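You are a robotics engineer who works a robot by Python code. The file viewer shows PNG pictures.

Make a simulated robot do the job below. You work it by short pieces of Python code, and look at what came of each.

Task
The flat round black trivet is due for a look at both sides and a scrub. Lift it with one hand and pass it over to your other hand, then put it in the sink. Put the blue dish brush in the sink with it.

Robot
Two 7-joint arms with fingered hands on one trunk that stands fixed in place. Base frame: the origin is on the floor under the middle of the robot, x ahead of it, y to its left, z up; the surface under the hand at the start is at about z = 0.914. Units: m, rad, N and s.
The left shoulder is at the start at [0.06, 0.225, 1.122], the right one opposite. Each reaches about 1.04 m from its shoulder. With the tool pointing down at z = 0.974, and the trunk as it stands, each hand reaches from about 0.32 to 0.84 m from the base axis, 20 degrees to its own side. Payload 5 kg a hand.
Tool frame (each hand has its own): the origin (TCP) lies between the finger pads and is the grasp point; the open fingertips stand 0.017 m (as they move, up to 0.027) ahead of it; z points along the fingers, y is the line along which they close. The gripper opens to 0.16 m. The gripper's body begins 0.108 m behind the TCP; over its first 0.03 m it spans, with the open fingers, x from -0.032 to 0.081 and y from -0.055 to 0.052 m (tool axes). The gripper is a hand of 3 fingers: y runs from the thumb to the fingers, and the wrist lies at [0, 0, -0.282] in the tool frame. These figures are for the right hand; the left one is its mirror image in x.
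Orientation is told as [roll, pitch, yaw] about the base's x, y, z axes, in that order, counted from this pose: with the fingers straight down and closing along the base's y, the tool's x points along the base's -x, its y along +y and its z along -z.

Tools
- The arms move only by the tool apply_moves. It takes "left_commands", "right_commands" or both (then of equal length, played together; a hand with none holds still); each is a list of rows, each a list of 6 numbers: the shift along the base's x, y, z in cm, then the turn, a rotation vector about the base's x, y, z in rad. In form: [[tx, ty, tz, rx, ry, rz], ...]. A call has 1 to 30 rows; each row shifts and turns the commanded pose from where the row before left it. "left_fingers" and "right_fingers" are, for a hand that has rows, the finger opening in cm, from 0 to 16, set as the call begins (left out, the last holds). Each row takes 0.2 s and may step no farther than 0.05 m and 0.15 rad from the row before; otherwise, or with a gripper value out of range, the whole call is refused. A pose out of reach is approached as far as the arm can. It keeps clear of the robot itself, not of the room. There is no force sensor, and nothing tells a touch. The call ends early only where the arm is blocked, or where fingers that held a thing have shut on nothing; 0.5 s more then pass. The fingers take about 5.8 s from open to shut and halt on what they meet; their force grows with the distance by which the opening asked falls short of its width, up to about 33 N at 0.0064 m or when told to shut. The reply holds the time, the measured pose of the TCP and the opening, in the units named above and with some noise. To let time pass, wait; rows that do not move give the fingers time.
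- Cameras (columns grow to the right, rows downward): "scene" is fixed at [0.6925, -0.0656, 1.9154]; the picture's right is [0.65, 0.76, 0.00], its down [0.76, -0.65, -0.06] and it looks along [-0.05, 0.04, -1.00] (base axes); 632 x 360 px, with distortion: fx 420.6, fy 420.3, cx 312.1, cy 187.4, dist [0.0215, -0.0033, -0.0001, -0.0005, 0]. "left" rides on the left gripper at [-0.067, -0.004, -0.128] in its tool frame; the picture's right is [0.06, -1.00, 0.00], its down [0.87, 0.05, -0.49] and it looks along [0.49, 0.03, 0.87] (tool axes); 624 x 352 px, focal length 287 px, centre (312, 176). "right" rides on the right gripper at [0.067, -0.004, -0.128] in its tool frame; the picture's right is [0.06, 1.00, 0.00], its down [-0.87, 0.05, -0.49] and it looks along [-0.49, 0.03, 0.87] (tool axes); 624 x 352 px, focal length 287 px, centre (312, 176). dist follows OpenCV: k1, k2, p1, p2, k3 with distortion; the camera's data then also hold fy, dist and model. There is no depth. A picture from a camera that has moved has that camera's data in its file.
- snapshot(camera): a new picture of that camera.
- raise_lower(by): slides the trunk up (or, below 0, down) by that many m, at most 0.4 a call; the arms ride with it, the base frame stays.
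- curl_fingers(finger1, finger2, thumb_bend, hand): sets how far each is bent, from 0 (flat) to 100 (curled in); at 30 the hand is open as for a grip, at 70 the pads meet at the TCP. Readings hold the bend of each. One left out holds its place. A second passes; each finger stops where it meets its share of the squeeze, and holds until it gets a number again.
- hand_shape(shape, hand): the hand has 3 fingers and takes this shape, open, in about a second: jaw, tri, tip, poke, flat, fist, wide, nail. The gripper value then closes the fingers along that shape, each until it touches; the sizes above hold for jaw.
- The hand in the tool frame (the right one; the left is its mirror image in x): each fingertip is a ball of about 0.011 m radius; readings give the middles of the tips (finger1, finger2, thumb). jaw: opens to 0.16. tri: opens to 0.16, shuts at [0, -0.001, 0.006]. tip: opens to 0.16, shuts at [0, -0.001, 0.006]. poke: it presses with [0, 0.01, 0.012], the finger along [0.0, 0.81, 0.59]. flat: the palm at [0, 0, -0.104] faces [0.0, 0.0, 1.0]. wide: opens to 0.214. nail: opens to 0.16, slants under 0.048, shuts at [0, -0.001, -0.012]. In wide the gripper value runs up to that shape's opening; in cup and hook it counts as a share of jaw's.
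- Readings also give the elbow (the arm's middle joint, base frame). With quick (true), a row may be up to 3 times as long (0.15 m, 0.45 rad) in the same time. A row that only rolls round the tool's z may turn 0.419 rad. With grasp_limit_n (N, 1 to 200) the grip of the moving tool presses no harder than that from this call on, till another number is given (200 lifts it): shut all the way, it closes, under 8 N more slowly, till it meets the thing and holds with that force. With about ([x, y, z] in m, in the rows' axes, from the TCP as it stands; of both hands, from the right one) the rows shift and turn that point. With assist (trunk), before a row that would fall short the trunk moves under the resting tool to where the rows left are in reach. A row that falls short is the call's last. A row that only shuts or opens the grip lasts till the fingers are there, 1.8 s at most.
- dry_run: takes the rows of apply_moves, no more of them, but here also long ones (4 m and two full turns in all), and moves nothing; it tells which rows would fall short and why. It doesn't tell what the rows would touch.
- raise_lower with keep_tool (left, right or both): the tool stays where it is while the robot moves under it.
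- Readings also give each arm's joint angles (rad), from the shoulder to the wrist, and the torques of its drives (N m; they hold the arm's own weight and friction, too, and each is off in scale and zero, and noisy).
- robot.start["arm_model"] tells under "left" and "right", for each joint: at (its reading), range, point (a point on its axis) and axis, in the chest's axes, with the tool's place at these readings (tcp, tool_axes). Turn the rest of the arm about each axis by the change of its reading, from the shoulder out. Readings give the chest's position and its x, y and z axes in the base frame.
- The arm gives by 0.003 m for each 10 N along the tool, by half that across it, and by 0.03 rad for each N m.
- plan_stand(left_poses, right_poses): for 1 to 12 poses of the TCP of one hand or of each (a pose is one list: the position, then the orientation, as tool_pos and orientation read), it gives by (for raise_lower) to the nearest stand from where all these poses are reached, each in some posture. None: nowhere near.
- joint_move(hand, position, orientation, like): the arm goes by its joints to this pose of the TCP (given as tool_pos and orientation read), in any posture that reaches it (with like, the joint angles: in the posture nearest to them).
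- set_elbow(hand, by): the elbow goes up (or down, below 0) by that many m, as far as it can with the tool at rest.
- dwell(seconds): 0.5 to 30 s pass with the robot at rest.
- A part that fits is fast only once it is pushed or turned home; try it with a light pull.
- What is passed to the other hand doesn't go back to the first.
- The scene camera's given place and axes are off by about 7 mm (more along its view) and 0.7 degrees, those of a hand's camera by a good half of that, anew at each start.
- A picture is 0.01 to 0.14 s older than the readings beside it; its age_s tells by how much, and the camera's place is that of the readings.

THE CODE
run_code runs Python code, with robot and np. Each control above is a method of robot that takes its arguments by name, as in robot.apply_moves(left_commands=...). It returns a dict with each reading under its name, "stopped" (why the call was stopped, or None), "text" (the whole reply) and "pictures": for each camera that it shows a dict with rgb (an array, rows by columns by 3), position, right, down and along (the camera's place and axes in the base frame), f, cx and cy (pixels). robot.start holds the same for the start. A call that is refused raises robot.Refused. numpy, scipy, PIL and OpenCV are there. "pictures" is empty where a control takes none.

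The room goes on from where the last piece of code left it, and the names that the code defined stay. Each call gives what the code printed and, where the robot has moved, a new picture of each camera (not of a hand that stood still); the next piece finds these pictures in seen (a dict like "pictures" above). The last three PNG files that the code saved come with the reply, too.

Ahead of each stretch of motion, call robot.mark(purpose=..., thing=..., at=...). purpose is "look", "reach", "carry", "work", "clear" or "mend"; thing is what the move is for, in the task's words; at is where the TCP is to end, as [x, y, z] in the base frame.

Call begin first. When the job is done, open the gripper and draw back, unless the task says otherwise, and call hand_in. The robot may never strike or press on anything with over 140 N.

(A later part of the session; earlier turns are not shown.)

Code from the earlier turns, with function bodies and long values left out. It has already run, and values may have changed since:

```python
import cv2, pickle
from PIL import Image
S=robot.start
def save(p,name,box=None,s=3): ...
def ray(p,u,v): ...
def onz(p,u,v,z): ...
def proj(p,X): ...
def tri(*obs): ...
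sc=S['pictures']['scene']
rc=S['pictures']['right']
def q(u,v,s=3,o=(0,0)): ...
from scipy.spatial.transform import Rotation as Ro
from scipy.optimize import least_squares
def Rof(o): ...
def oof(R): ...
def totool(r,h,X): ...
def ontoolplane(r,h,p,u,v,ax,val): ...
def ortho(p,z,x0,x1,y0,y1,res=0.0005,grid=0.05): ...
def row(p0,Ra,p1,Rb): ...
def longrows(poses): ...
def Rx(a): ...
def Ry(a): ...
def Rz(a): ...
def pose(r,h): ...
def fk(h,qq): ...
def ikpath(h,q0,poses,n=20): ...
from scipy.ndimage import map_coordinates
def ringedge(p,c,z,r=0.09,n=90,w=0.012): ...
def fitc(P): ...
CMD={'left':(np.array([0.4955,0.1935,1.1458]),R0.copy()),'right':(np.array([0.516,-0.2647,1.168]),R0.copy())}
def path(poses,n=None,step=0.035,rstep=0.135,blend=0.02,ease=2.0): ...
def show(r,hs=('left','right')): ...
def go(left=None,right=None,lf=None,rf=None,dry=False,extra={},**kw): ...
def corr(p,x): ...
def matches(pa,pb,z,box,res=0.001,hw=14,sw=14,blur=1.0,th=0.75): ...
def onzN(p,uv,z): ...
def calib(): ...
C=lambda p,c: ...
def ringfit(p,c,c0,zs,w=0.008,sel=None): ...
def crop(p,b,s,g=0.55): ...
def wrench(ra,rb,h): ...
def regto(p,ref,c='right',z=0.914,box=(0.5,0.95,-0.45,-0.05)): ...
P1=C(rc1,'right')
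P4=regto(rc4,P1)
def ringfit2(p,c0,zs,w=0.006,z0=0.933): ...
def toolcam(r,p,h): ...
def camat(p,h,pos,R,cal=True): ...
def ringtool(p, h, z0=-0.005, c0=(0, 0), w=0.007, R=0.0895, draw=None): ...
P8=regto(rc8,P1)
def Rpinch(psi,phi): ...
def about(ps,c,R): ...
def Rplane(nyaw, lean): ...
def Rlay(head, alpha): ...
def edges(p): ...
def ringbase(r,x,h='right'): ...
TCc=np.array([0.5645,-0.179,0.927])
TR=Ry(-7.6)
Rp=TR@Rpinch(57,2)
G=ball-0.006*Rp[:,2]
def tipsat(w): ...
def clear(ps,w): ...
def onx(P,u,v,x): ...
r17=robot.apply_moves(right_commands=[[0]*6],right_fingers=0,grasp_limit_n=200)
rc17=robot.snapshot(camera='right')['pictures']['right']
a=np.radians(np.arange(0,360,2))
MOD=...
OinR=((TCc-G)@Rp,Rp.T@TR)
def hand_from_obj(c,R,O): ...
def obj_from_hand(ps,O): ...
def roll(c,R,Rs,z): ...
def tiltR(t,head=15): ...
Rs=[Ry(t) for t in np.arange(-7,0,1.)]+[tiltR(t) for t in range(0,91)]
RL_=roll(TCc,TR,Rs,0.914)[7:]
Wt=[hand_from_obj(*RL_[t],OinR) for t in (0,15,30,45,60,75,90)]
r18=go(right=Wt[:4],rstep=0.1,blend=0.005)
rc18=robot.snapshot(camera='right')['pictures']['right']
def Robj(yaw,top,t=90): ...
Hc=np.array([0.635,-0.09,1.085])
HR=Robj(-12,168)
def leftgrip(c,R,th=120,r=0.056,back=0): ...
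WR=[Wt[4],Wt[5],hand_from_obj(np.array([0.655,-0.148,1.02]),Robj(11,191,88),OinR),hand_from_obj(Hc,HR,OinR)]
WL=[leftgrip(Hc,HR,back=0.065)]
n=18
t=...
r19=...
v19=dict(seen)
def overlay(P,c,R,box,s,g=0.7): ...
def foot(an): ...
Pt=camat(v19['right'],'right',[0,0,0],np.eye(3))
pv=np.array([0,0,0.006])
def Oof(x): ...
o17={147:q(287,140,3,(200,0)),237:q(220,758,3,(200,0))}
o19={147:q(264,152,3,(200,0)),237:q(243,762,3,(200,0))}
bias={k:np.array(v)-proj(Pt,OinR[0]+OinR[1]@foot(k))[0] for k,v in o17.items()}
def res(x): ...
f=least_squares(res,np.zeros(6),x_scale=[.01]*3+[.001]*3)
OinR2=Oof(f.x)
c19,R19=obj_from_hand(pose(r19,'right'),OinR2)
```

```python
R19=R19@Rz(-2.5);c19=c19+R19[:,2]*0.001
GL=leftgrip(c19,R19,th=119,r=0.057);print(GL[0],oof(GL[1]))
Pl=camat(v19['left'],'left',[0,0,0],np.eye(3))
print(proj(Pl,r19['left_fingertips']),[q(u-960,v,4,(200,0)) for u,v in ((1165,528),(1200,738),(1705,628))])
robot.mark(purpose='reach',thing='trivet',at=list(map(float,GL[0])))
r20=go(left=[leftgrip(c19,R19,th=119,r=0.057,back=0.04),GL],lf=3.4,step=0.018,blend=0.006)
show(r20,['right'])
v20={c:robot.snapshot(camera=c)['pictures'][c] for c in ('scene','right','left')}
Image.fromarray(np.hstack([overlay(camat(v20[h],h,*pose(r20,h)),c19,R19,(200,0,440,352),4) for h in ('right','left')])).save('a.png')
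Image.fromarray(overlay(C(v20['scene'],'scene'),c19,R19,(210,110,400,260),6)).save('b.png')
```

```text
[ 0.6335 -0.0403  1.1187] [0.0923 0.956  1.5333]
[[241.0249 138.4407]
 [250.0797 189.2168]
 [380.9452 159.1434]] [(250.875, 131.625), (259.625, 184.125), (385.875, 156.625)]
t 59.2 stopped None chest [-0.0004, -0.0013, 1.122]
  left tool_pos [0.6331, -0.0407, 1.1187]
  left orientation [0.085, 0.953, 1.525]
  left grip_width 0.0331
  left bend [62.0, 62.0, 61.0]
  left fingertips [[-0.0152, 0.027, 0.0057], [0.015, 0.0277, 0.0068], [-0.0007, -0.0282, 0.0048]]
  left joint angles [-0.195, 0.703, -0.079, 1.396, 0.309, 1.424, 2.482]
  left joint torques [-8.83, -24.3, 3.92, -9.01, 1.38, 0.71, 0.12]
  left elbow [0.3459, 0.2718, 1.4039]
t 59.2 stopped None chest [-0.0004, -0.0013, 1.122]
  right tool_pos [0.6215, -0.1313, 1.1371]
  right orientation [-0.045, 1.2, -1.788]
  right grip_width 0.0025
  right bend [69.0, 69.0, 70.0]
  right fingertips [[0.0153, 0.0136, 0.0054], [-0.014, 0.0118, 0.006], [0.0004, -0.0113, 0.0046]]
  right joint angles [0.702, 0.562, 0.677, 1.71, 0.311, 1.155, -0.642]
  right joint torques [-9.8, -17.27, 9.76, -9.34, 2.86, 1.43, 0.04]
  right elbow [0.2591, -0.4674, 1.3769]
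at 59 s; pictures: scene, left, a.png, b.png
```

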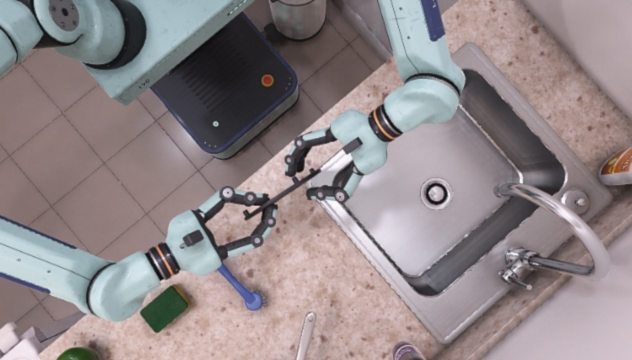

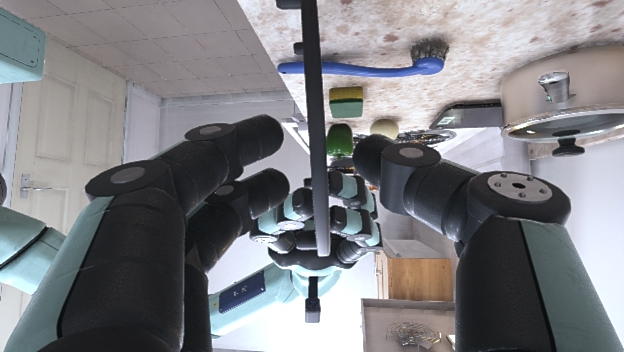

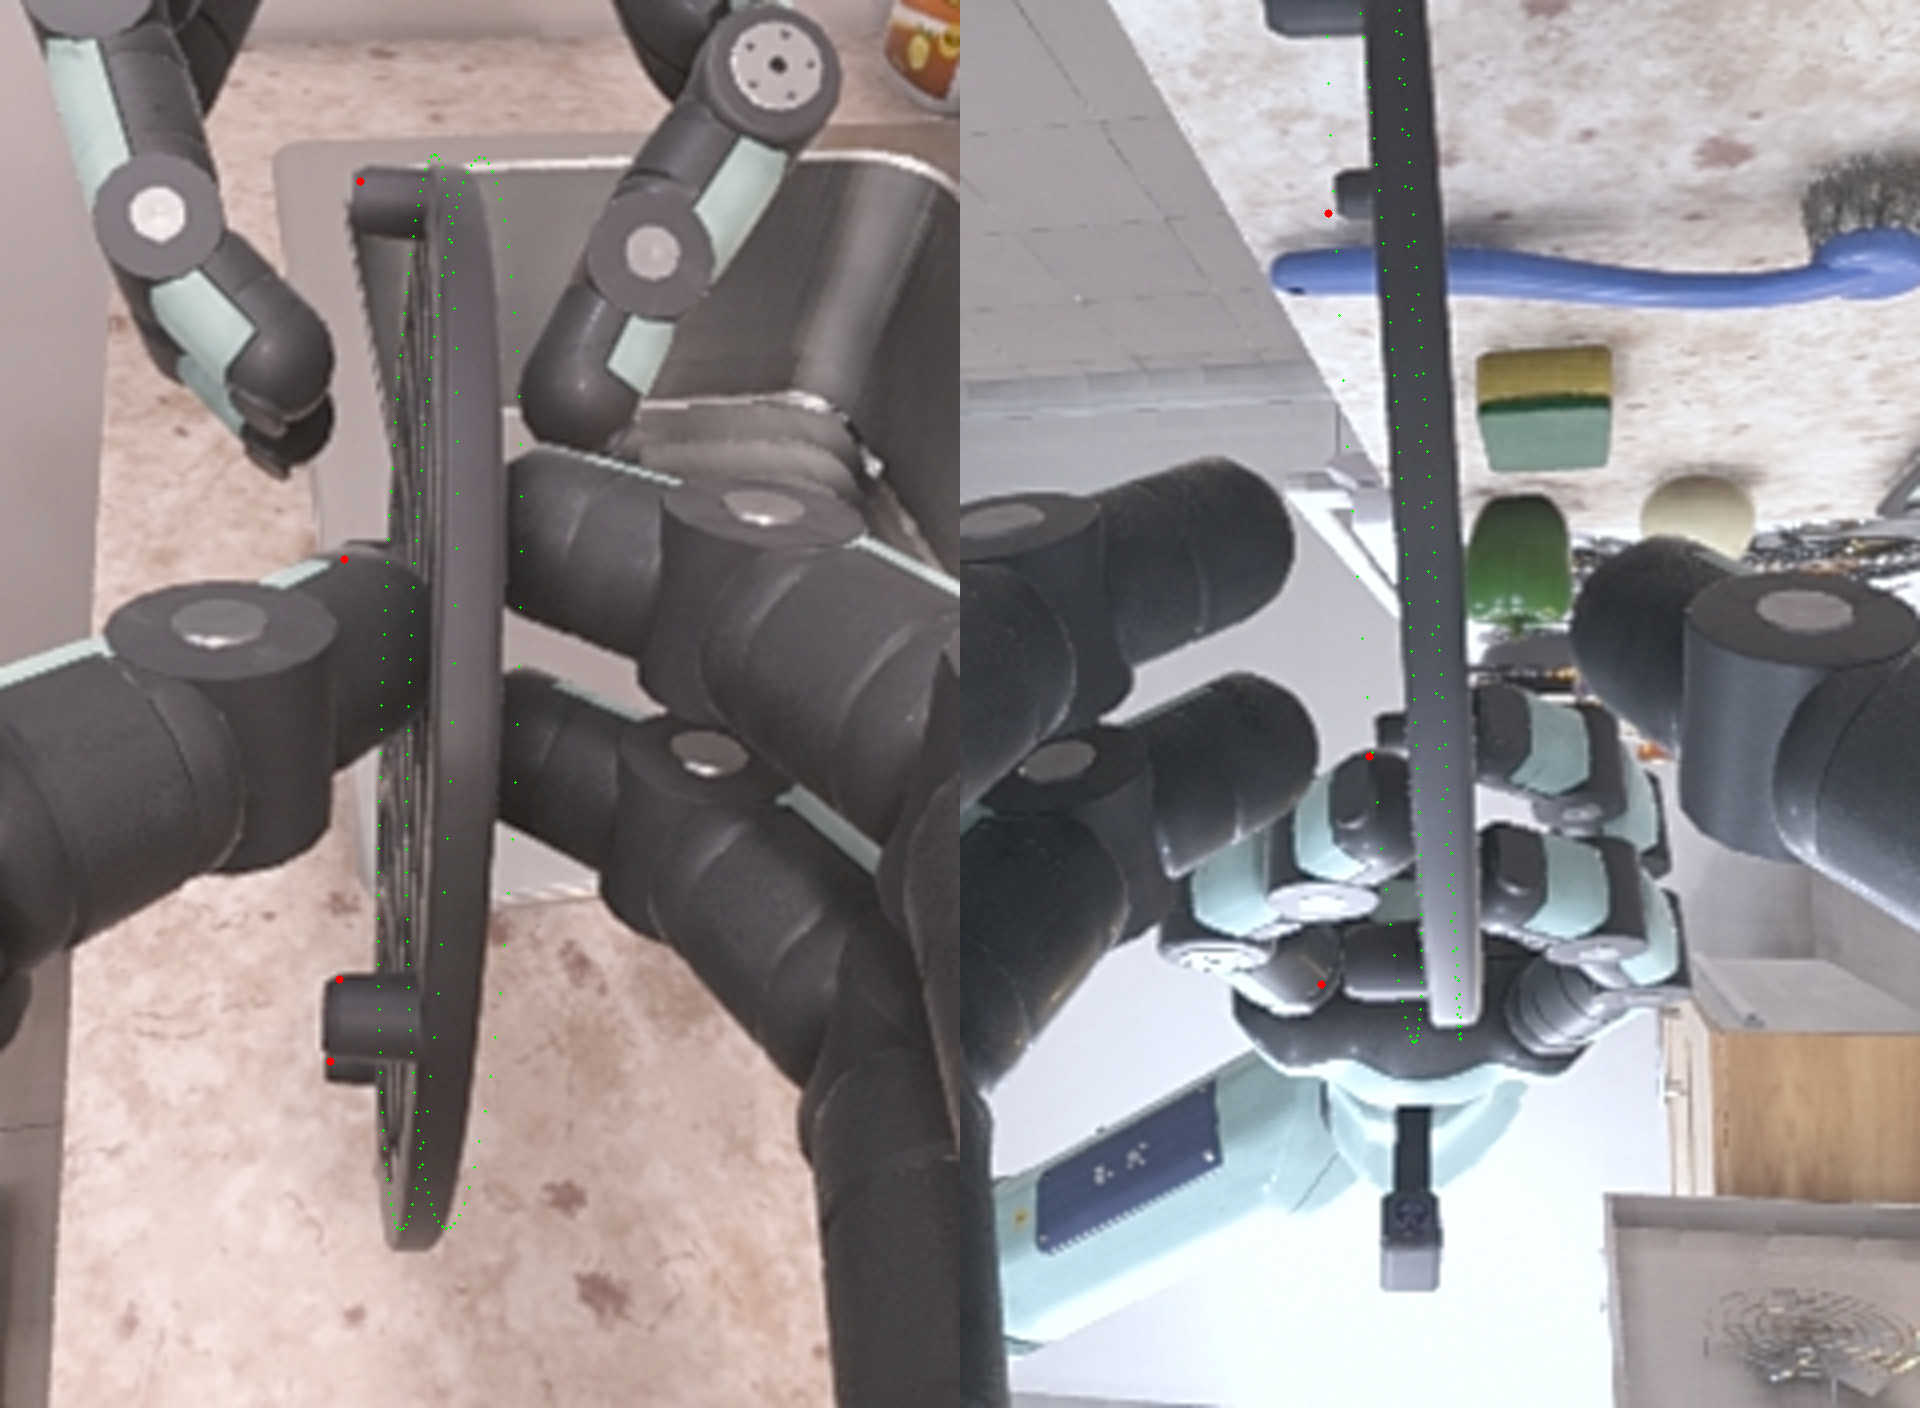

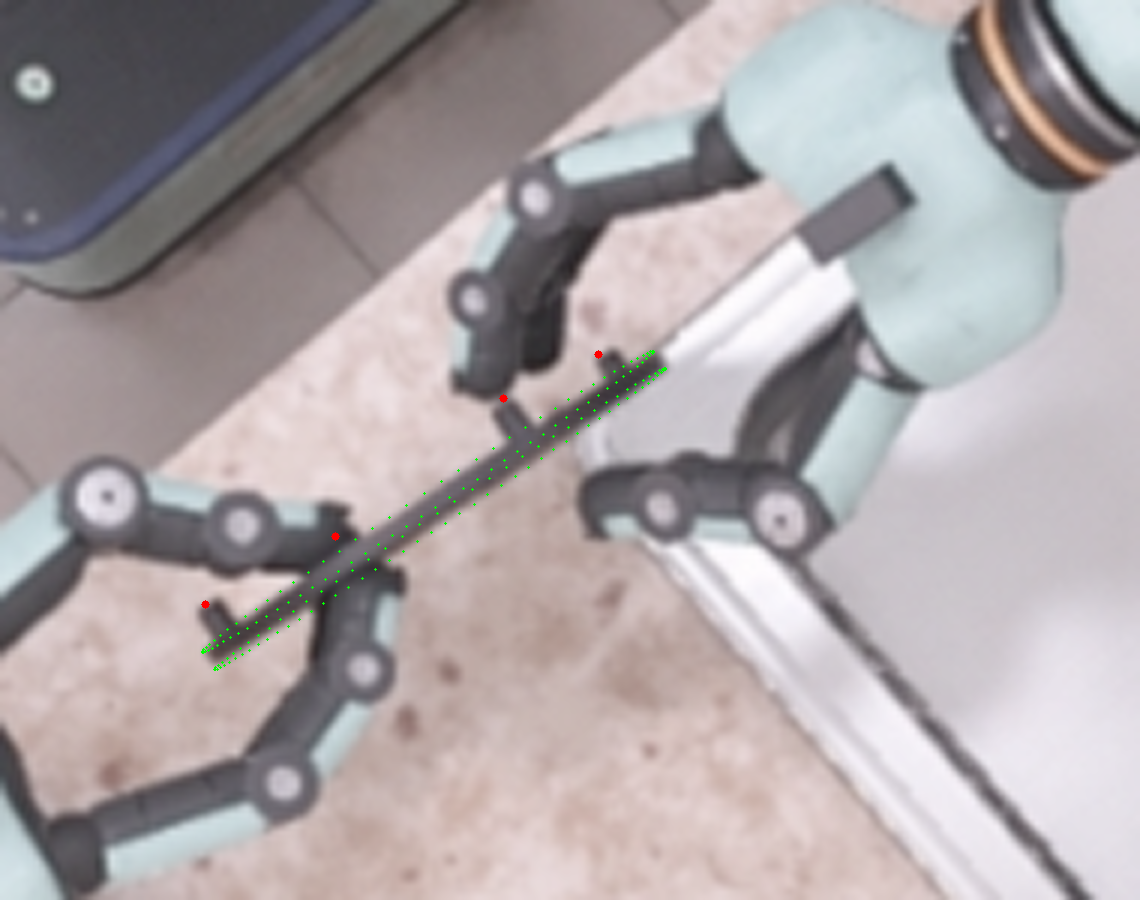

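```python
r21=robot.apply_moves(left_commands=[[0]*6],left_fingers=0,grasp_limit_n=200);show(r21)
lc21=robot.snapshot(camera='left')['pictures']['left']
OinL=((c19-GL[0])@GL[1],GL[1].T@R19)
Q=Ro.from_rotvec(R19[:,2]*np.radians(25)).as_matrix()
BL=about(CMD['left'],c19,Q);BR=about(CMD['right'],c19,Q);print(BL[0],BL[1][:,2],BR[0],BR[1][:,2])
def arc(ps,c,ax,ang,n):
    k=np.arange(n)+.5;v=np.minimum(1,np.minimum(k,n-k)/2);s=np.r_[0,np.cumsum(v)]/v.sum()
    return [about(ps,c,Ro.from_rotvec(ax*np.radians(ang)*x).as_matrix()) for x in s]
AL=longrows(arc(CMD['left'],c19,R19[:,2],25,6));AR=longrows(arc(CMD['right'],c19,R19[:,2],25,6))
print(robot.dry_run(left_commands=AL,right_commands=AR)['text'])
Image.fromarray(crop(lc21,(0,0,624,352),3,0.7)).save('a.png')
```

```text
t 61.2 stopped None chest [-0.0003, -0.0012, 1.122]
  left tool_pos [0.6331, -0.0408, 1.1187]
  left orientation [0.085, 0.953, 1.525]
  left grip_width 0.0037
  left bend [70.0, 70.0, 69.0]
  left fingertips [[-0.0148, 0.0112, 0.0064], [0.0144, 0.0107, 0.0051], [0.0, -0.0124, 0.0032]]
  left joint angles [-0.195, 0.705, -0.079, 1.396, 0.307, 1.426, 2.482]
  left joint torques [-7.73, -24.32, 3.59, -9.94, 1.17, 0.62, 0.12]
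  left elbow [0.3459, 0.2718, 1.4039]
  right tool_pos [0.6217, -0.1311, 1.137]
  right orientation [-0.041, 1.199, -1.786]
  right grip_width 0.003
  right bend [69.0, 69.0, 70.0]
  right fingertips [[0.015, 0.0115, 0.0061], [-0.014, 0.0118, 0.006], [0.0004, -0.0113, 0.0046]]
  right joint angles [0.702, 0.564, 0.677, 1.71, 0.311, 1.154, -0.644]
  right joint torques [-9.42, -17.02, 9.84, -9.21, 2.75, 1.51, 0.05]
  right elbow [0.2591, -0.4674, 1.3769]
[ 0.6322 -0.0604  1.1371] [-0.102  -0.49   -0.8658] [ 0.619  -0.1504  1.1155] [0.1895 0.9795 0.0684]
every row is in reach
left fingertips at the last pose, as now bent (base frame): [[0.622, -0.049, 1.125], [0.619, -0.075, 1.14], [0.643, -0.064, 1.133]]
right fingertips at the last pose, as now bent (base frame): [[0.631, -0.148, 1.13], [0.631, -0.145, 1.1], [0.608, -0.144, 1.115]]
at 61 s; pictures: scene, left, a.png
```

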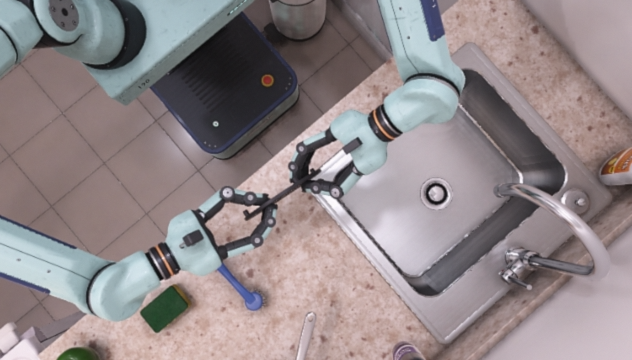

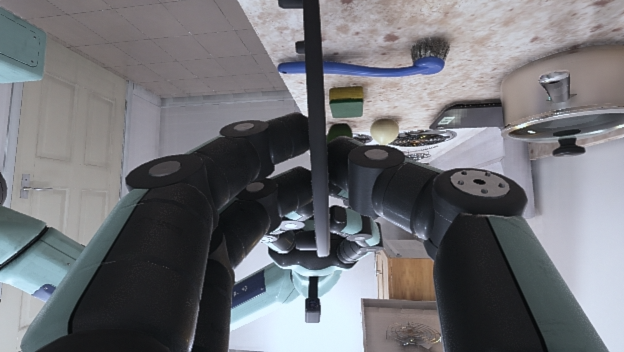

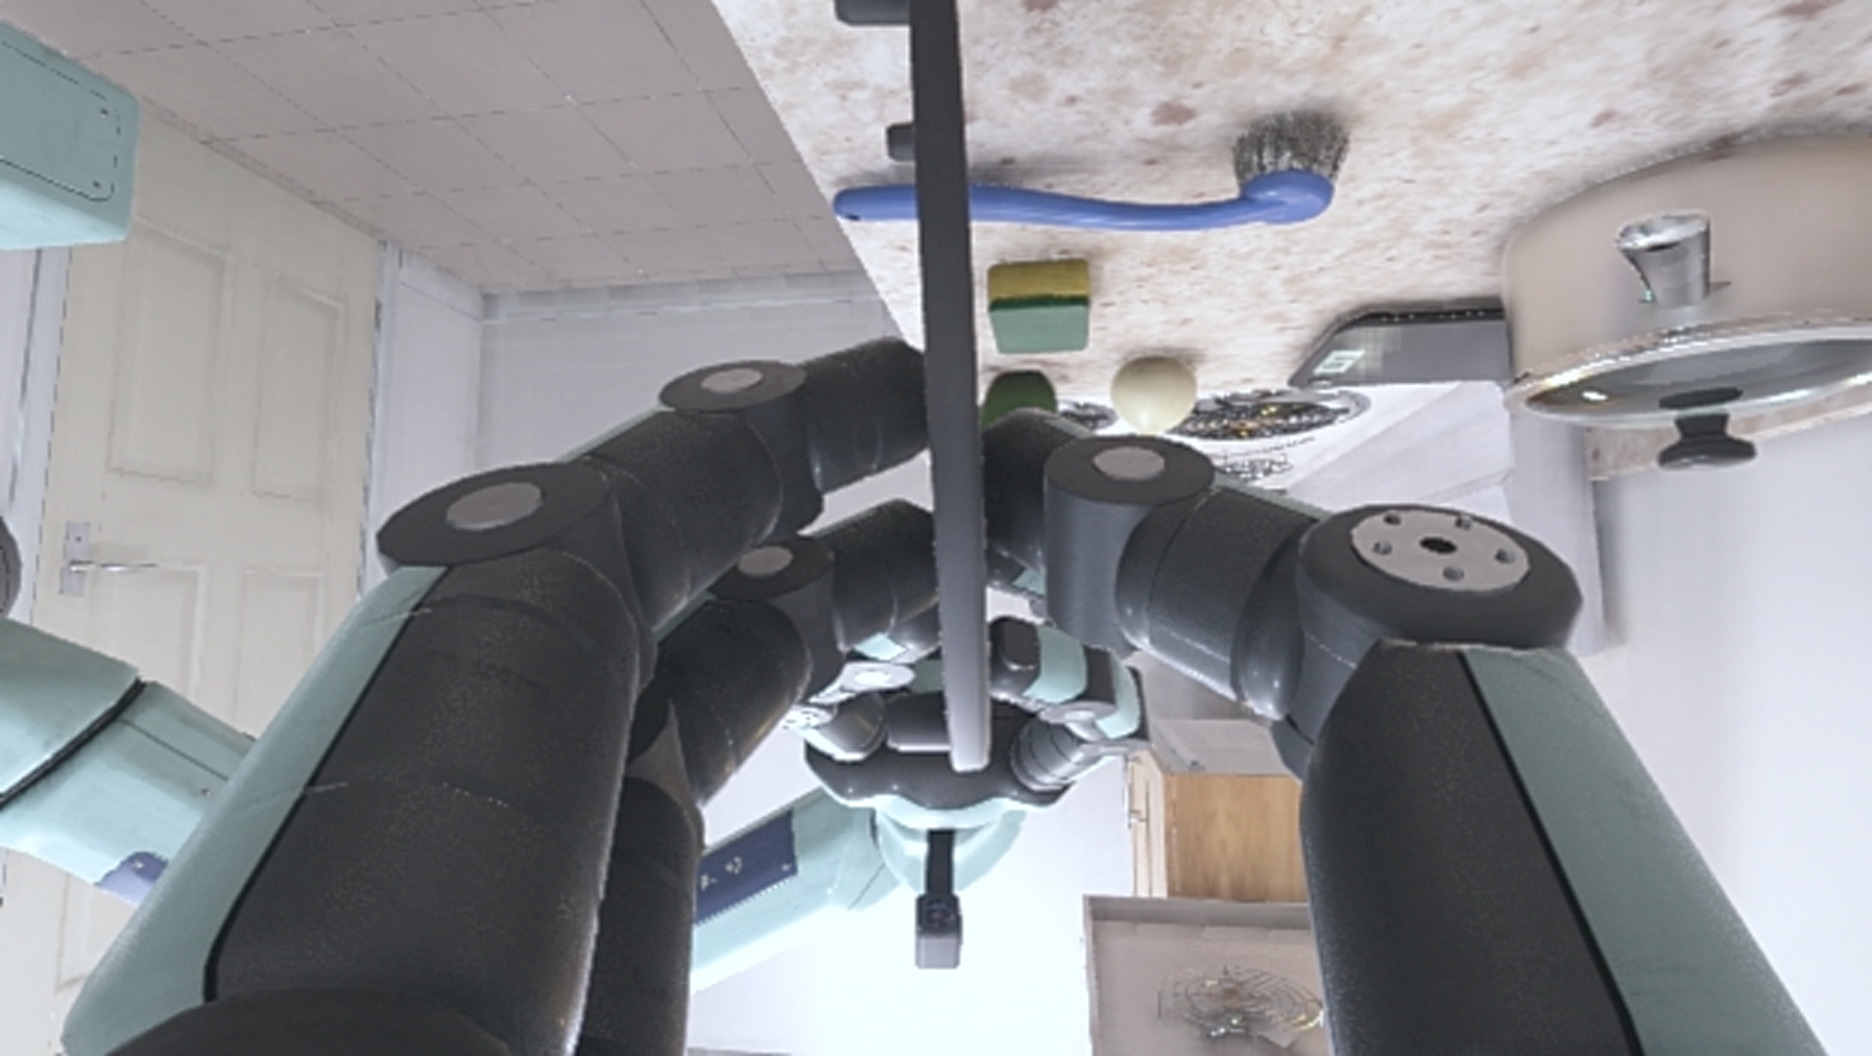

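```python
robot.mark(purpose='carry',thing='trivet',at=list(map(float,BL[0])))
r22=robot.apply_moves(left_commands=AL,right_commands=AR);show(r22)
if not r22['stopped']:
    CMD['left'],CMD['right']=BL,BR
    robot.mark(purpose='clear',thing='trivet',at=list(map(float,BR[0]-0.06*BR[1][:,2])))
    r23=robot.apply_moves(right_commands=[[0]*6],right_fingers=3.5);show(r23)
    lc23=robot.snapshot(camera='left')['pictures']['left']
    Image.fromarray(np.hstack([crop(p,(200,0,440,352),3,0.6) for p in (lc21,lc23)])).save('a.png')
```

```text
t 62.9 stopped None chest [-0.0003, -0.0013, 1.122]
  left tool_pos [0.6336, -0.0604, 1.1361]
  left orientation [0.064, 0.521, 1.492]
  left grip_width 0.0037
  left bend [70.0, 70.0, 69.0]
  left fingertips [[-0.0148, 0.0112, 0.0064], [0.0144, 0.0107, 0.0051], [0.0, -0.0124, 0.0032]]
  left joint angles [-0.496, 0.74, -0.25, 1.183, -0.086, 1.552, 2.801]
  left joint torques [-7.42, -24.64, 1.01, -11.17, 0.6, 0.08, 0.08]
  left elbow [0.3273, 0.1926, 1.4216]
  right tool_pos [0.6183, -0.1511, 1.1152]
  right orientation [-2.59, 1.488, 1.933]
  right grip_width 0.0028
  right bend [69.0, 69.0, 70.0]
  right fingertips [[0.015, 0.0115, 0.0061], [-0.014, 0.0118, 0.006], [0.0004, -0.0113, 0.0046]]
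  right joint angles [0.929, 0.85, 0.813, 1.754, 0.494, 1.255, -1.005]
  right joint torques [-9.71, -17.92, 11.5, -4.68, 2.27, 2.21, 0.14]
  right elbow [0.2752, -0.5369, 1.2683]
t 64.3 stopped None chest [-0.0003, -0.0013, 1.122]
  left tool_pos [0.6315, -0.061, 1.134]
  left orientation [0.064, 0.518, 1.491]
  left grip_width 0.0037
  left bend [70.0, 70.0, 69.0]
  left fingertips [[-0.0148, 0.0112, 0.0064], [0.0144, 0.0107, 0.0051], [0.0, -0.0124, 0.0032]]
  left joint angles [-0.499, 0.742, -0.253, 1.185, -0.086, 1.548, 2.805]
  left joint torques [-9.21, -27.16, 2.87, -12.17, 1.78, 0.61, 0.13]
  left elbow [0.3273, 0.1884, 1.4227]
  right tool_pos [0.6179, -0.1506, 1.115]
  right orientation [-2.586, 1.488, 1.934]
  right grip_width 0.0347
  right bend [61.0, 61.0, 62.0]
  right fingertips [[0.0148, 0.0285, 0.006], [-0.015, 0.0283, 0.0062], [-0.0006, -0.0287, 0.0054]]
  right joint angles [0.929, 0.85, 0.813, 1.756, 0.496, 1.253, -1.005]
  right joint torques [-8.57, -16.62, 9.4, -4.72, 1.28, 1.11, 0.04]
  right elbow [0.2752, -0.5369, 1.2683]
at 64 s; pictures: scene, right, left, a.png
```

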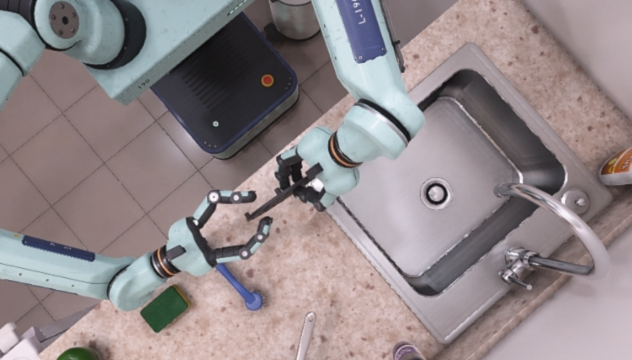

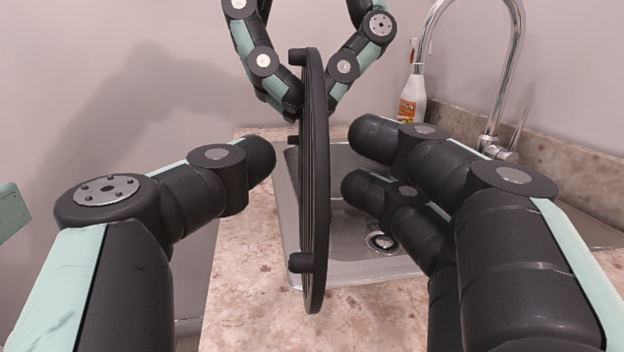

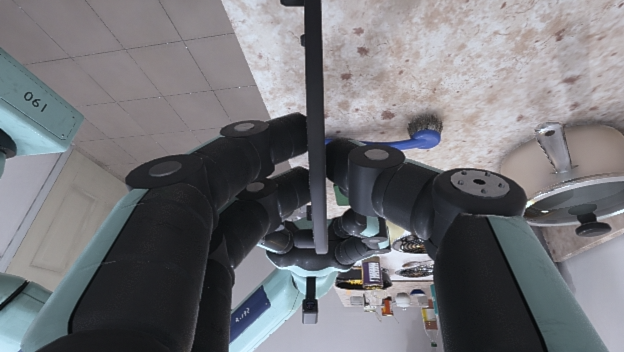

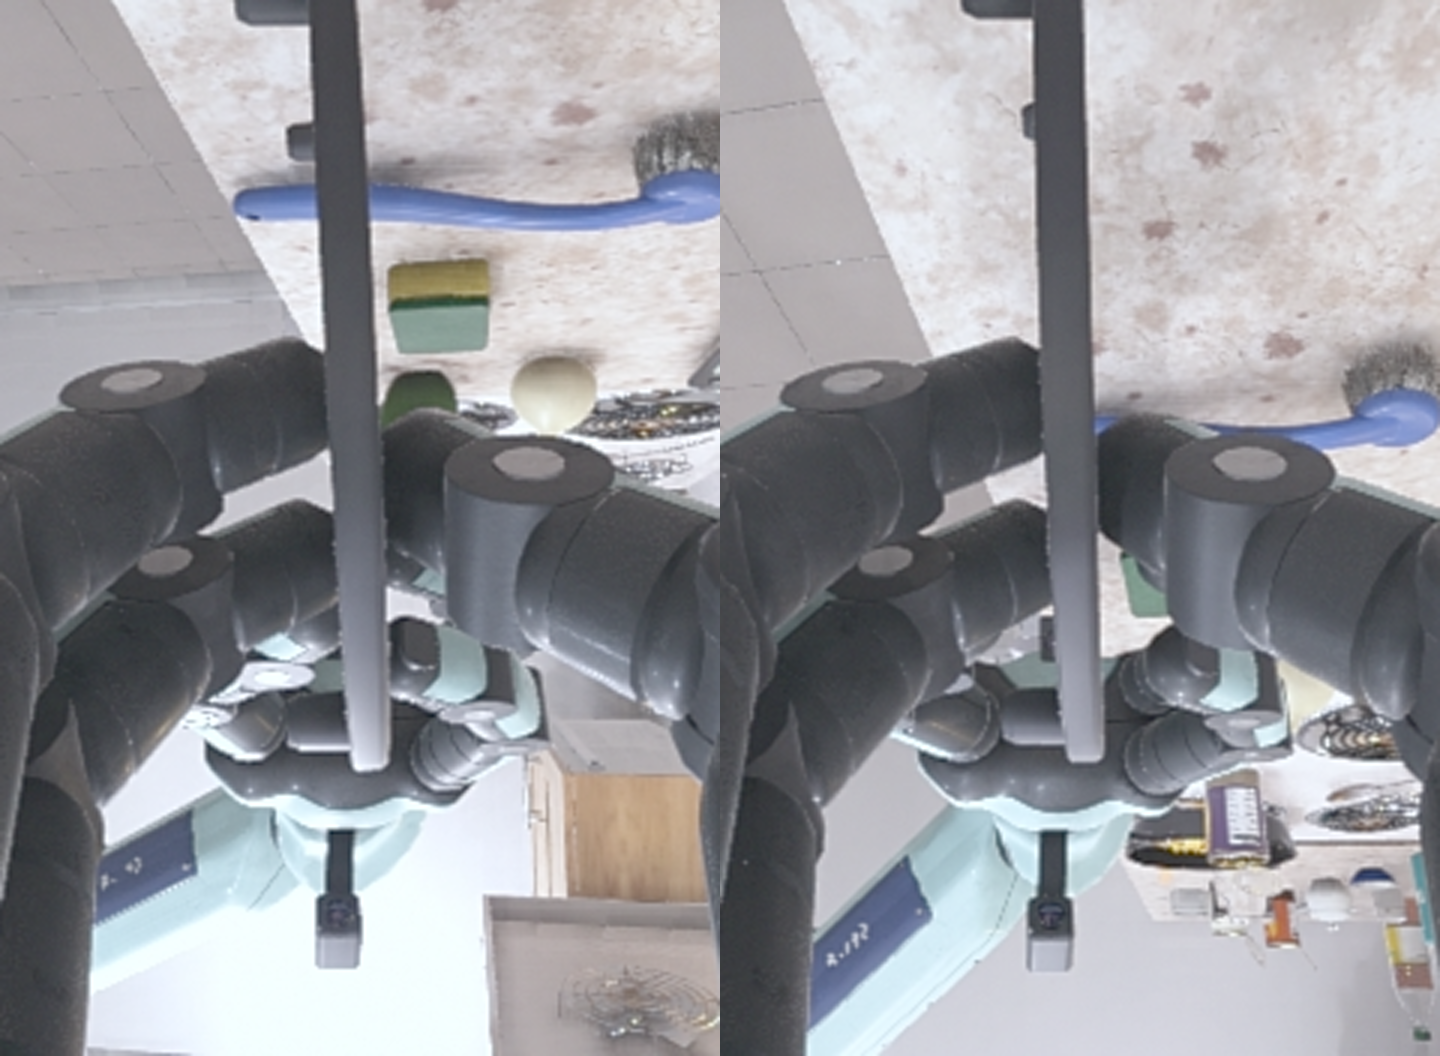

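```python
v23=dict(seen)
Image.fromarray(crop(v23['right'],(330,0,560,300),5,0.8)).save('a.png')
Image.fromarray(np.hstack([crop(rc18,(325,40,425,140),8,0.8),crop(sc,(385,143,485,243),8,1)])).save('b.png')
# brush outline from several views
def bluemask(p):
    I=np.asarray(p['rgb']).astype(float);return np.clip((I[...,2]-I[...,0]+20)/70,0,1)
views=[C(rc,'right'),P1,P4,C(sc,'scene'),P8];M=[bluemask(p) for p in views]
for x in np.arange(0.54,0.785,0.015):
    ys=np.arange(-0.35,-0.27,0.0005);zs=np.arange(0.914,0.975,0.0005);Y,Z=np.meshgrid(ys,zs);X=np.c_[np.full(Y.size,x),Y.ravel(),Z.ravel()]
    ok=np.ones(len(X),bool)
    for p,m in zip(views,M):
        uv=proj(p,X);ok&=map_coordinates(m,[uv[:,1],uv[:,0]],order=1,cval=1)>0.45
    if ok.any(): print('%.3f'%x,'y %.4f w %.4f z %.4f'%(X[ok,1].mean(),np.ptp(X[ok,1]),X[ok,2].mean()))
```

```text
0.540 y -0.3202 w 0.0215 z 0.9226
0.555 y -0.3184 w 0.0280 z 0.9254
0.570 y -0.3171 w 0.0300 z 0.9263
0.585 y -0.3161 w 0.0300 z 0.9272
0.600 y -0.3152 w 0.0310 z 0.9282
0.615 y -0.3146 w 0.0305 z 0.9296
0.630 y -0.3141 w 0.0285 z 0.9311
0.645 y -0.3135 w 0.0270 z 0.9340
0.660 y -0.3121 w 0.0245 z 0.9376
0.675 y -0.3105 w 0.0220 z 0.9414
0.690 y -0.3089 w 0.0210 z 0.9447
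0.705 y -0.3075 w 0.0225 z 0.9471
0.720 y -0.3056 w 0.0260 z 0.9485
0.735 y -0.3033 w 0.0300 z 0.9486
0.750 y -0.3008 w 0.0400 z 0.9447
0.765 y -0.3063 w 0.0415 z 0.9372
0.780 y -0.3099 w 0.0155 z 0.9230
at 64 s; pictures: a.png, b.png
```

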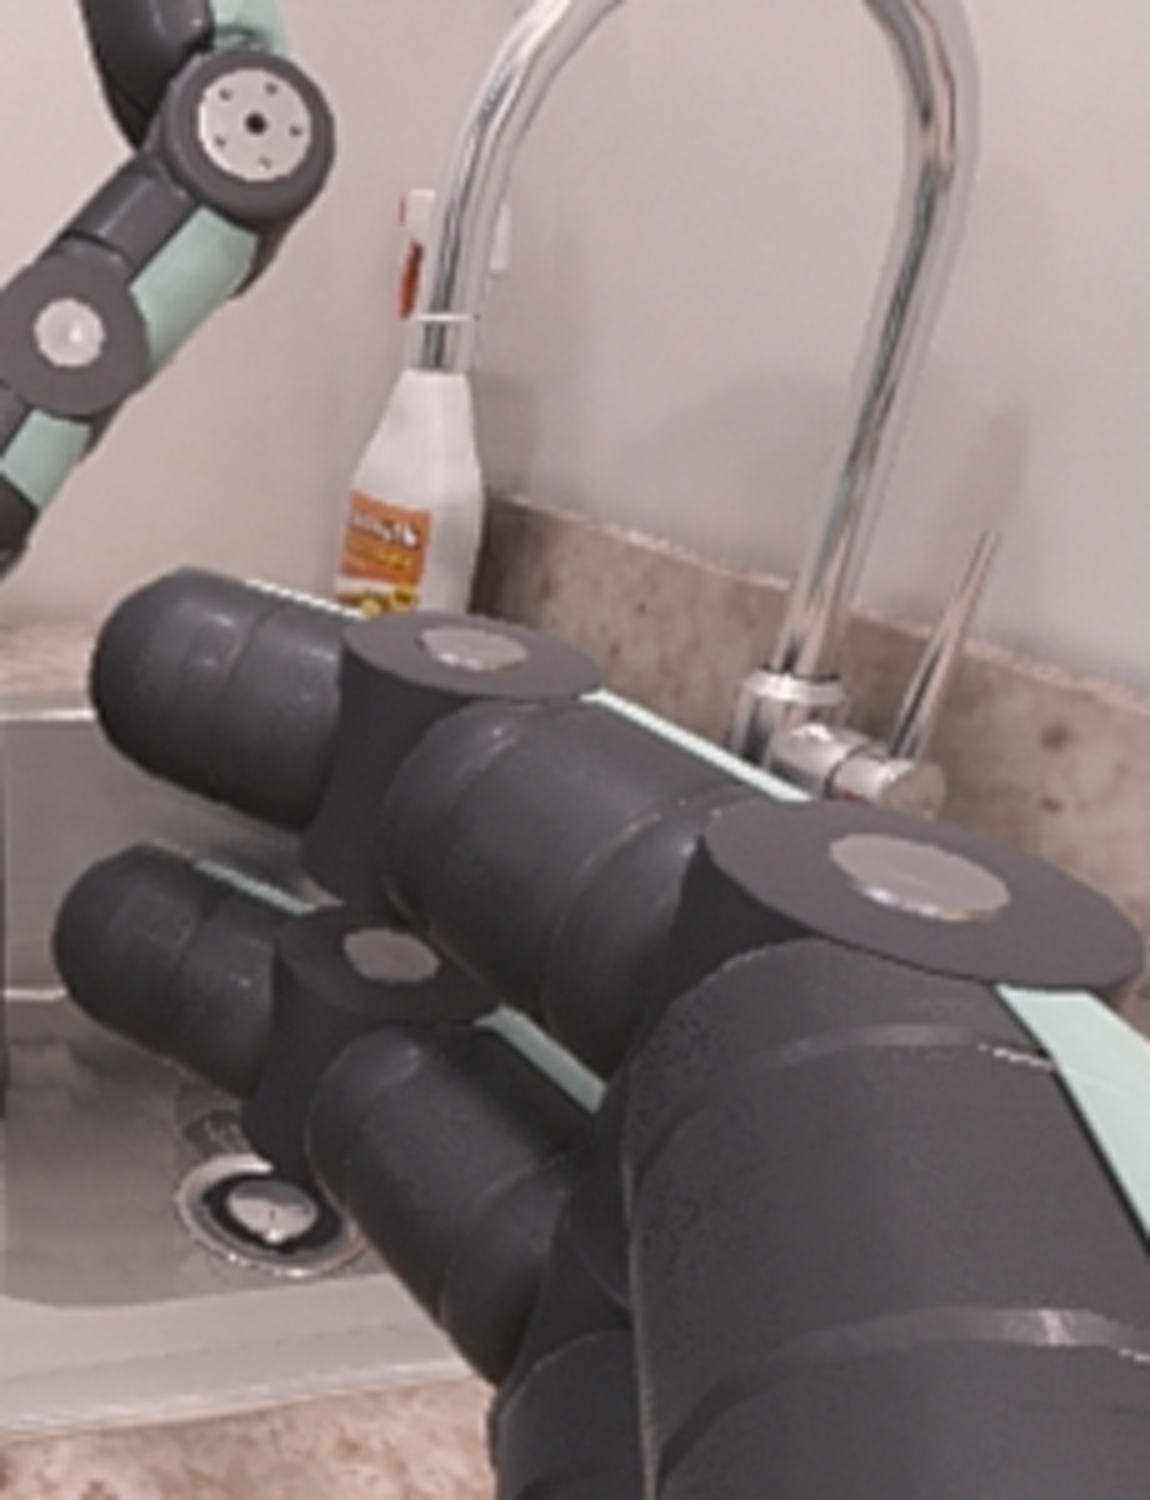

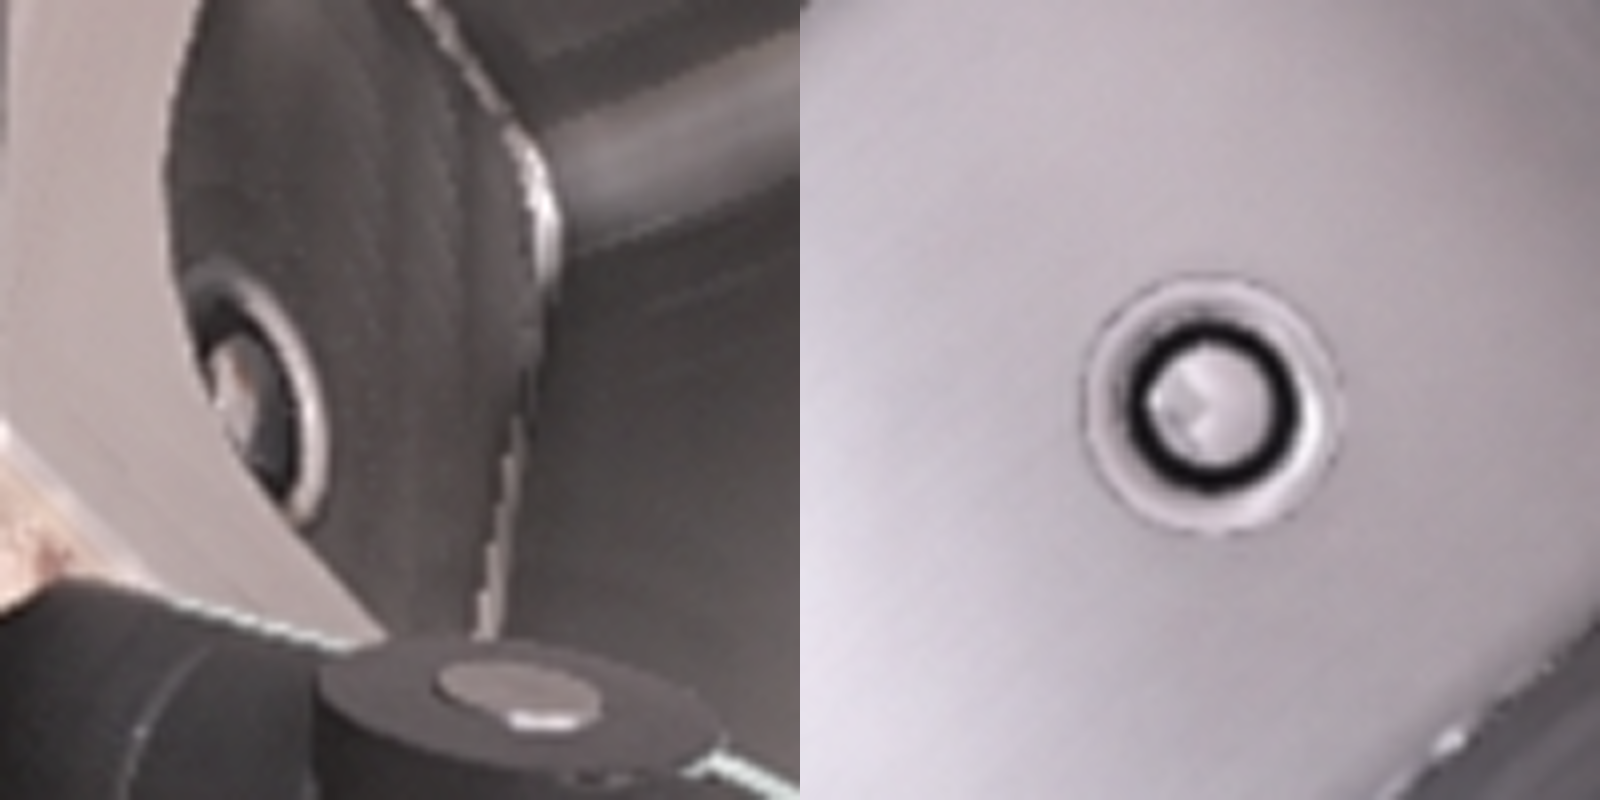

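```python
P23=camat(v23['right'],'right',*pose(r23,'right'));SC=C(sc,'scene');P18=camat(rc18,'right',*pose(r18,'right'));P17=camat(rc17,'right',*pose(r17,'right'))
print('drain',tri((P23,*q(272,1215,5,(330,0))),(SC,*q(412,405,8,(385,143)))),tri((P18,*q(238,398,8,(325,40))),(SC,*q(412,405,8,(385,143)))))
print('spout',tri((P23,*q(438,372,5,(330,0))),(SC,*q(1500,572)),(P17,*q(1137,299))))
print('riser',tri((P23,*q(803,672,5,(330,0))),(SC,*q(1600,779))))
f=lambda X,z:onz(SC,*proj(sc,X)[0],z)
print('rim',[f(X,0.917) for X in ([0.655,0.2,0.914],[1.027,0.2,0.914],[0.85,0.002,0.914],[0.85,0.467,0.914])])
for z in (0.75,0.74):print('floor',[f(X,z) for X in ([0.672,0.2,0.75],[1.008,0.2,0.75],[0.85,0.022,0.75],[0.85,0.448,0.75])])
```

```text
drain (array([0.8765, 0.2302, 0.7372]), [0.0028, 0.0028]) (array([0.873 , 0.2325, 0.7372]), [0.0013, 0.0013])
spout (array([0.8907, 0.2286, 1.1214]), [0.0015, 0.0007, 0.001])
riser (array([1.0793, 0.2258, 1.0002]), [0.0041, 0.0041])
rim [array([0.6565, 0.1944, 0.917 ]), array([1.029, 0.194, 0.917]), array([ 0.8519, -0.0041,  0.917 ]), array([0.8518, 0.4612, 0.917 ])]
floor [array([0.673 , 0.1945, 0.75  ]), array([1.0102, 0.1942, 0.75  ]), array([0.8517, 0.0156, 0.75  ]), array([0.8516, 0.443 , 0.75  ])]
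floor [array([0.6728, 0.1967, 0.74  ]), array([1.0129, 0.1964, 0.74  ]), array([0.853 , 0.0164, 0.74  ]), array([0.853 , 0.4474, 0.74  ])]
at 64 s; pictures: none, as the robot has not moved
```

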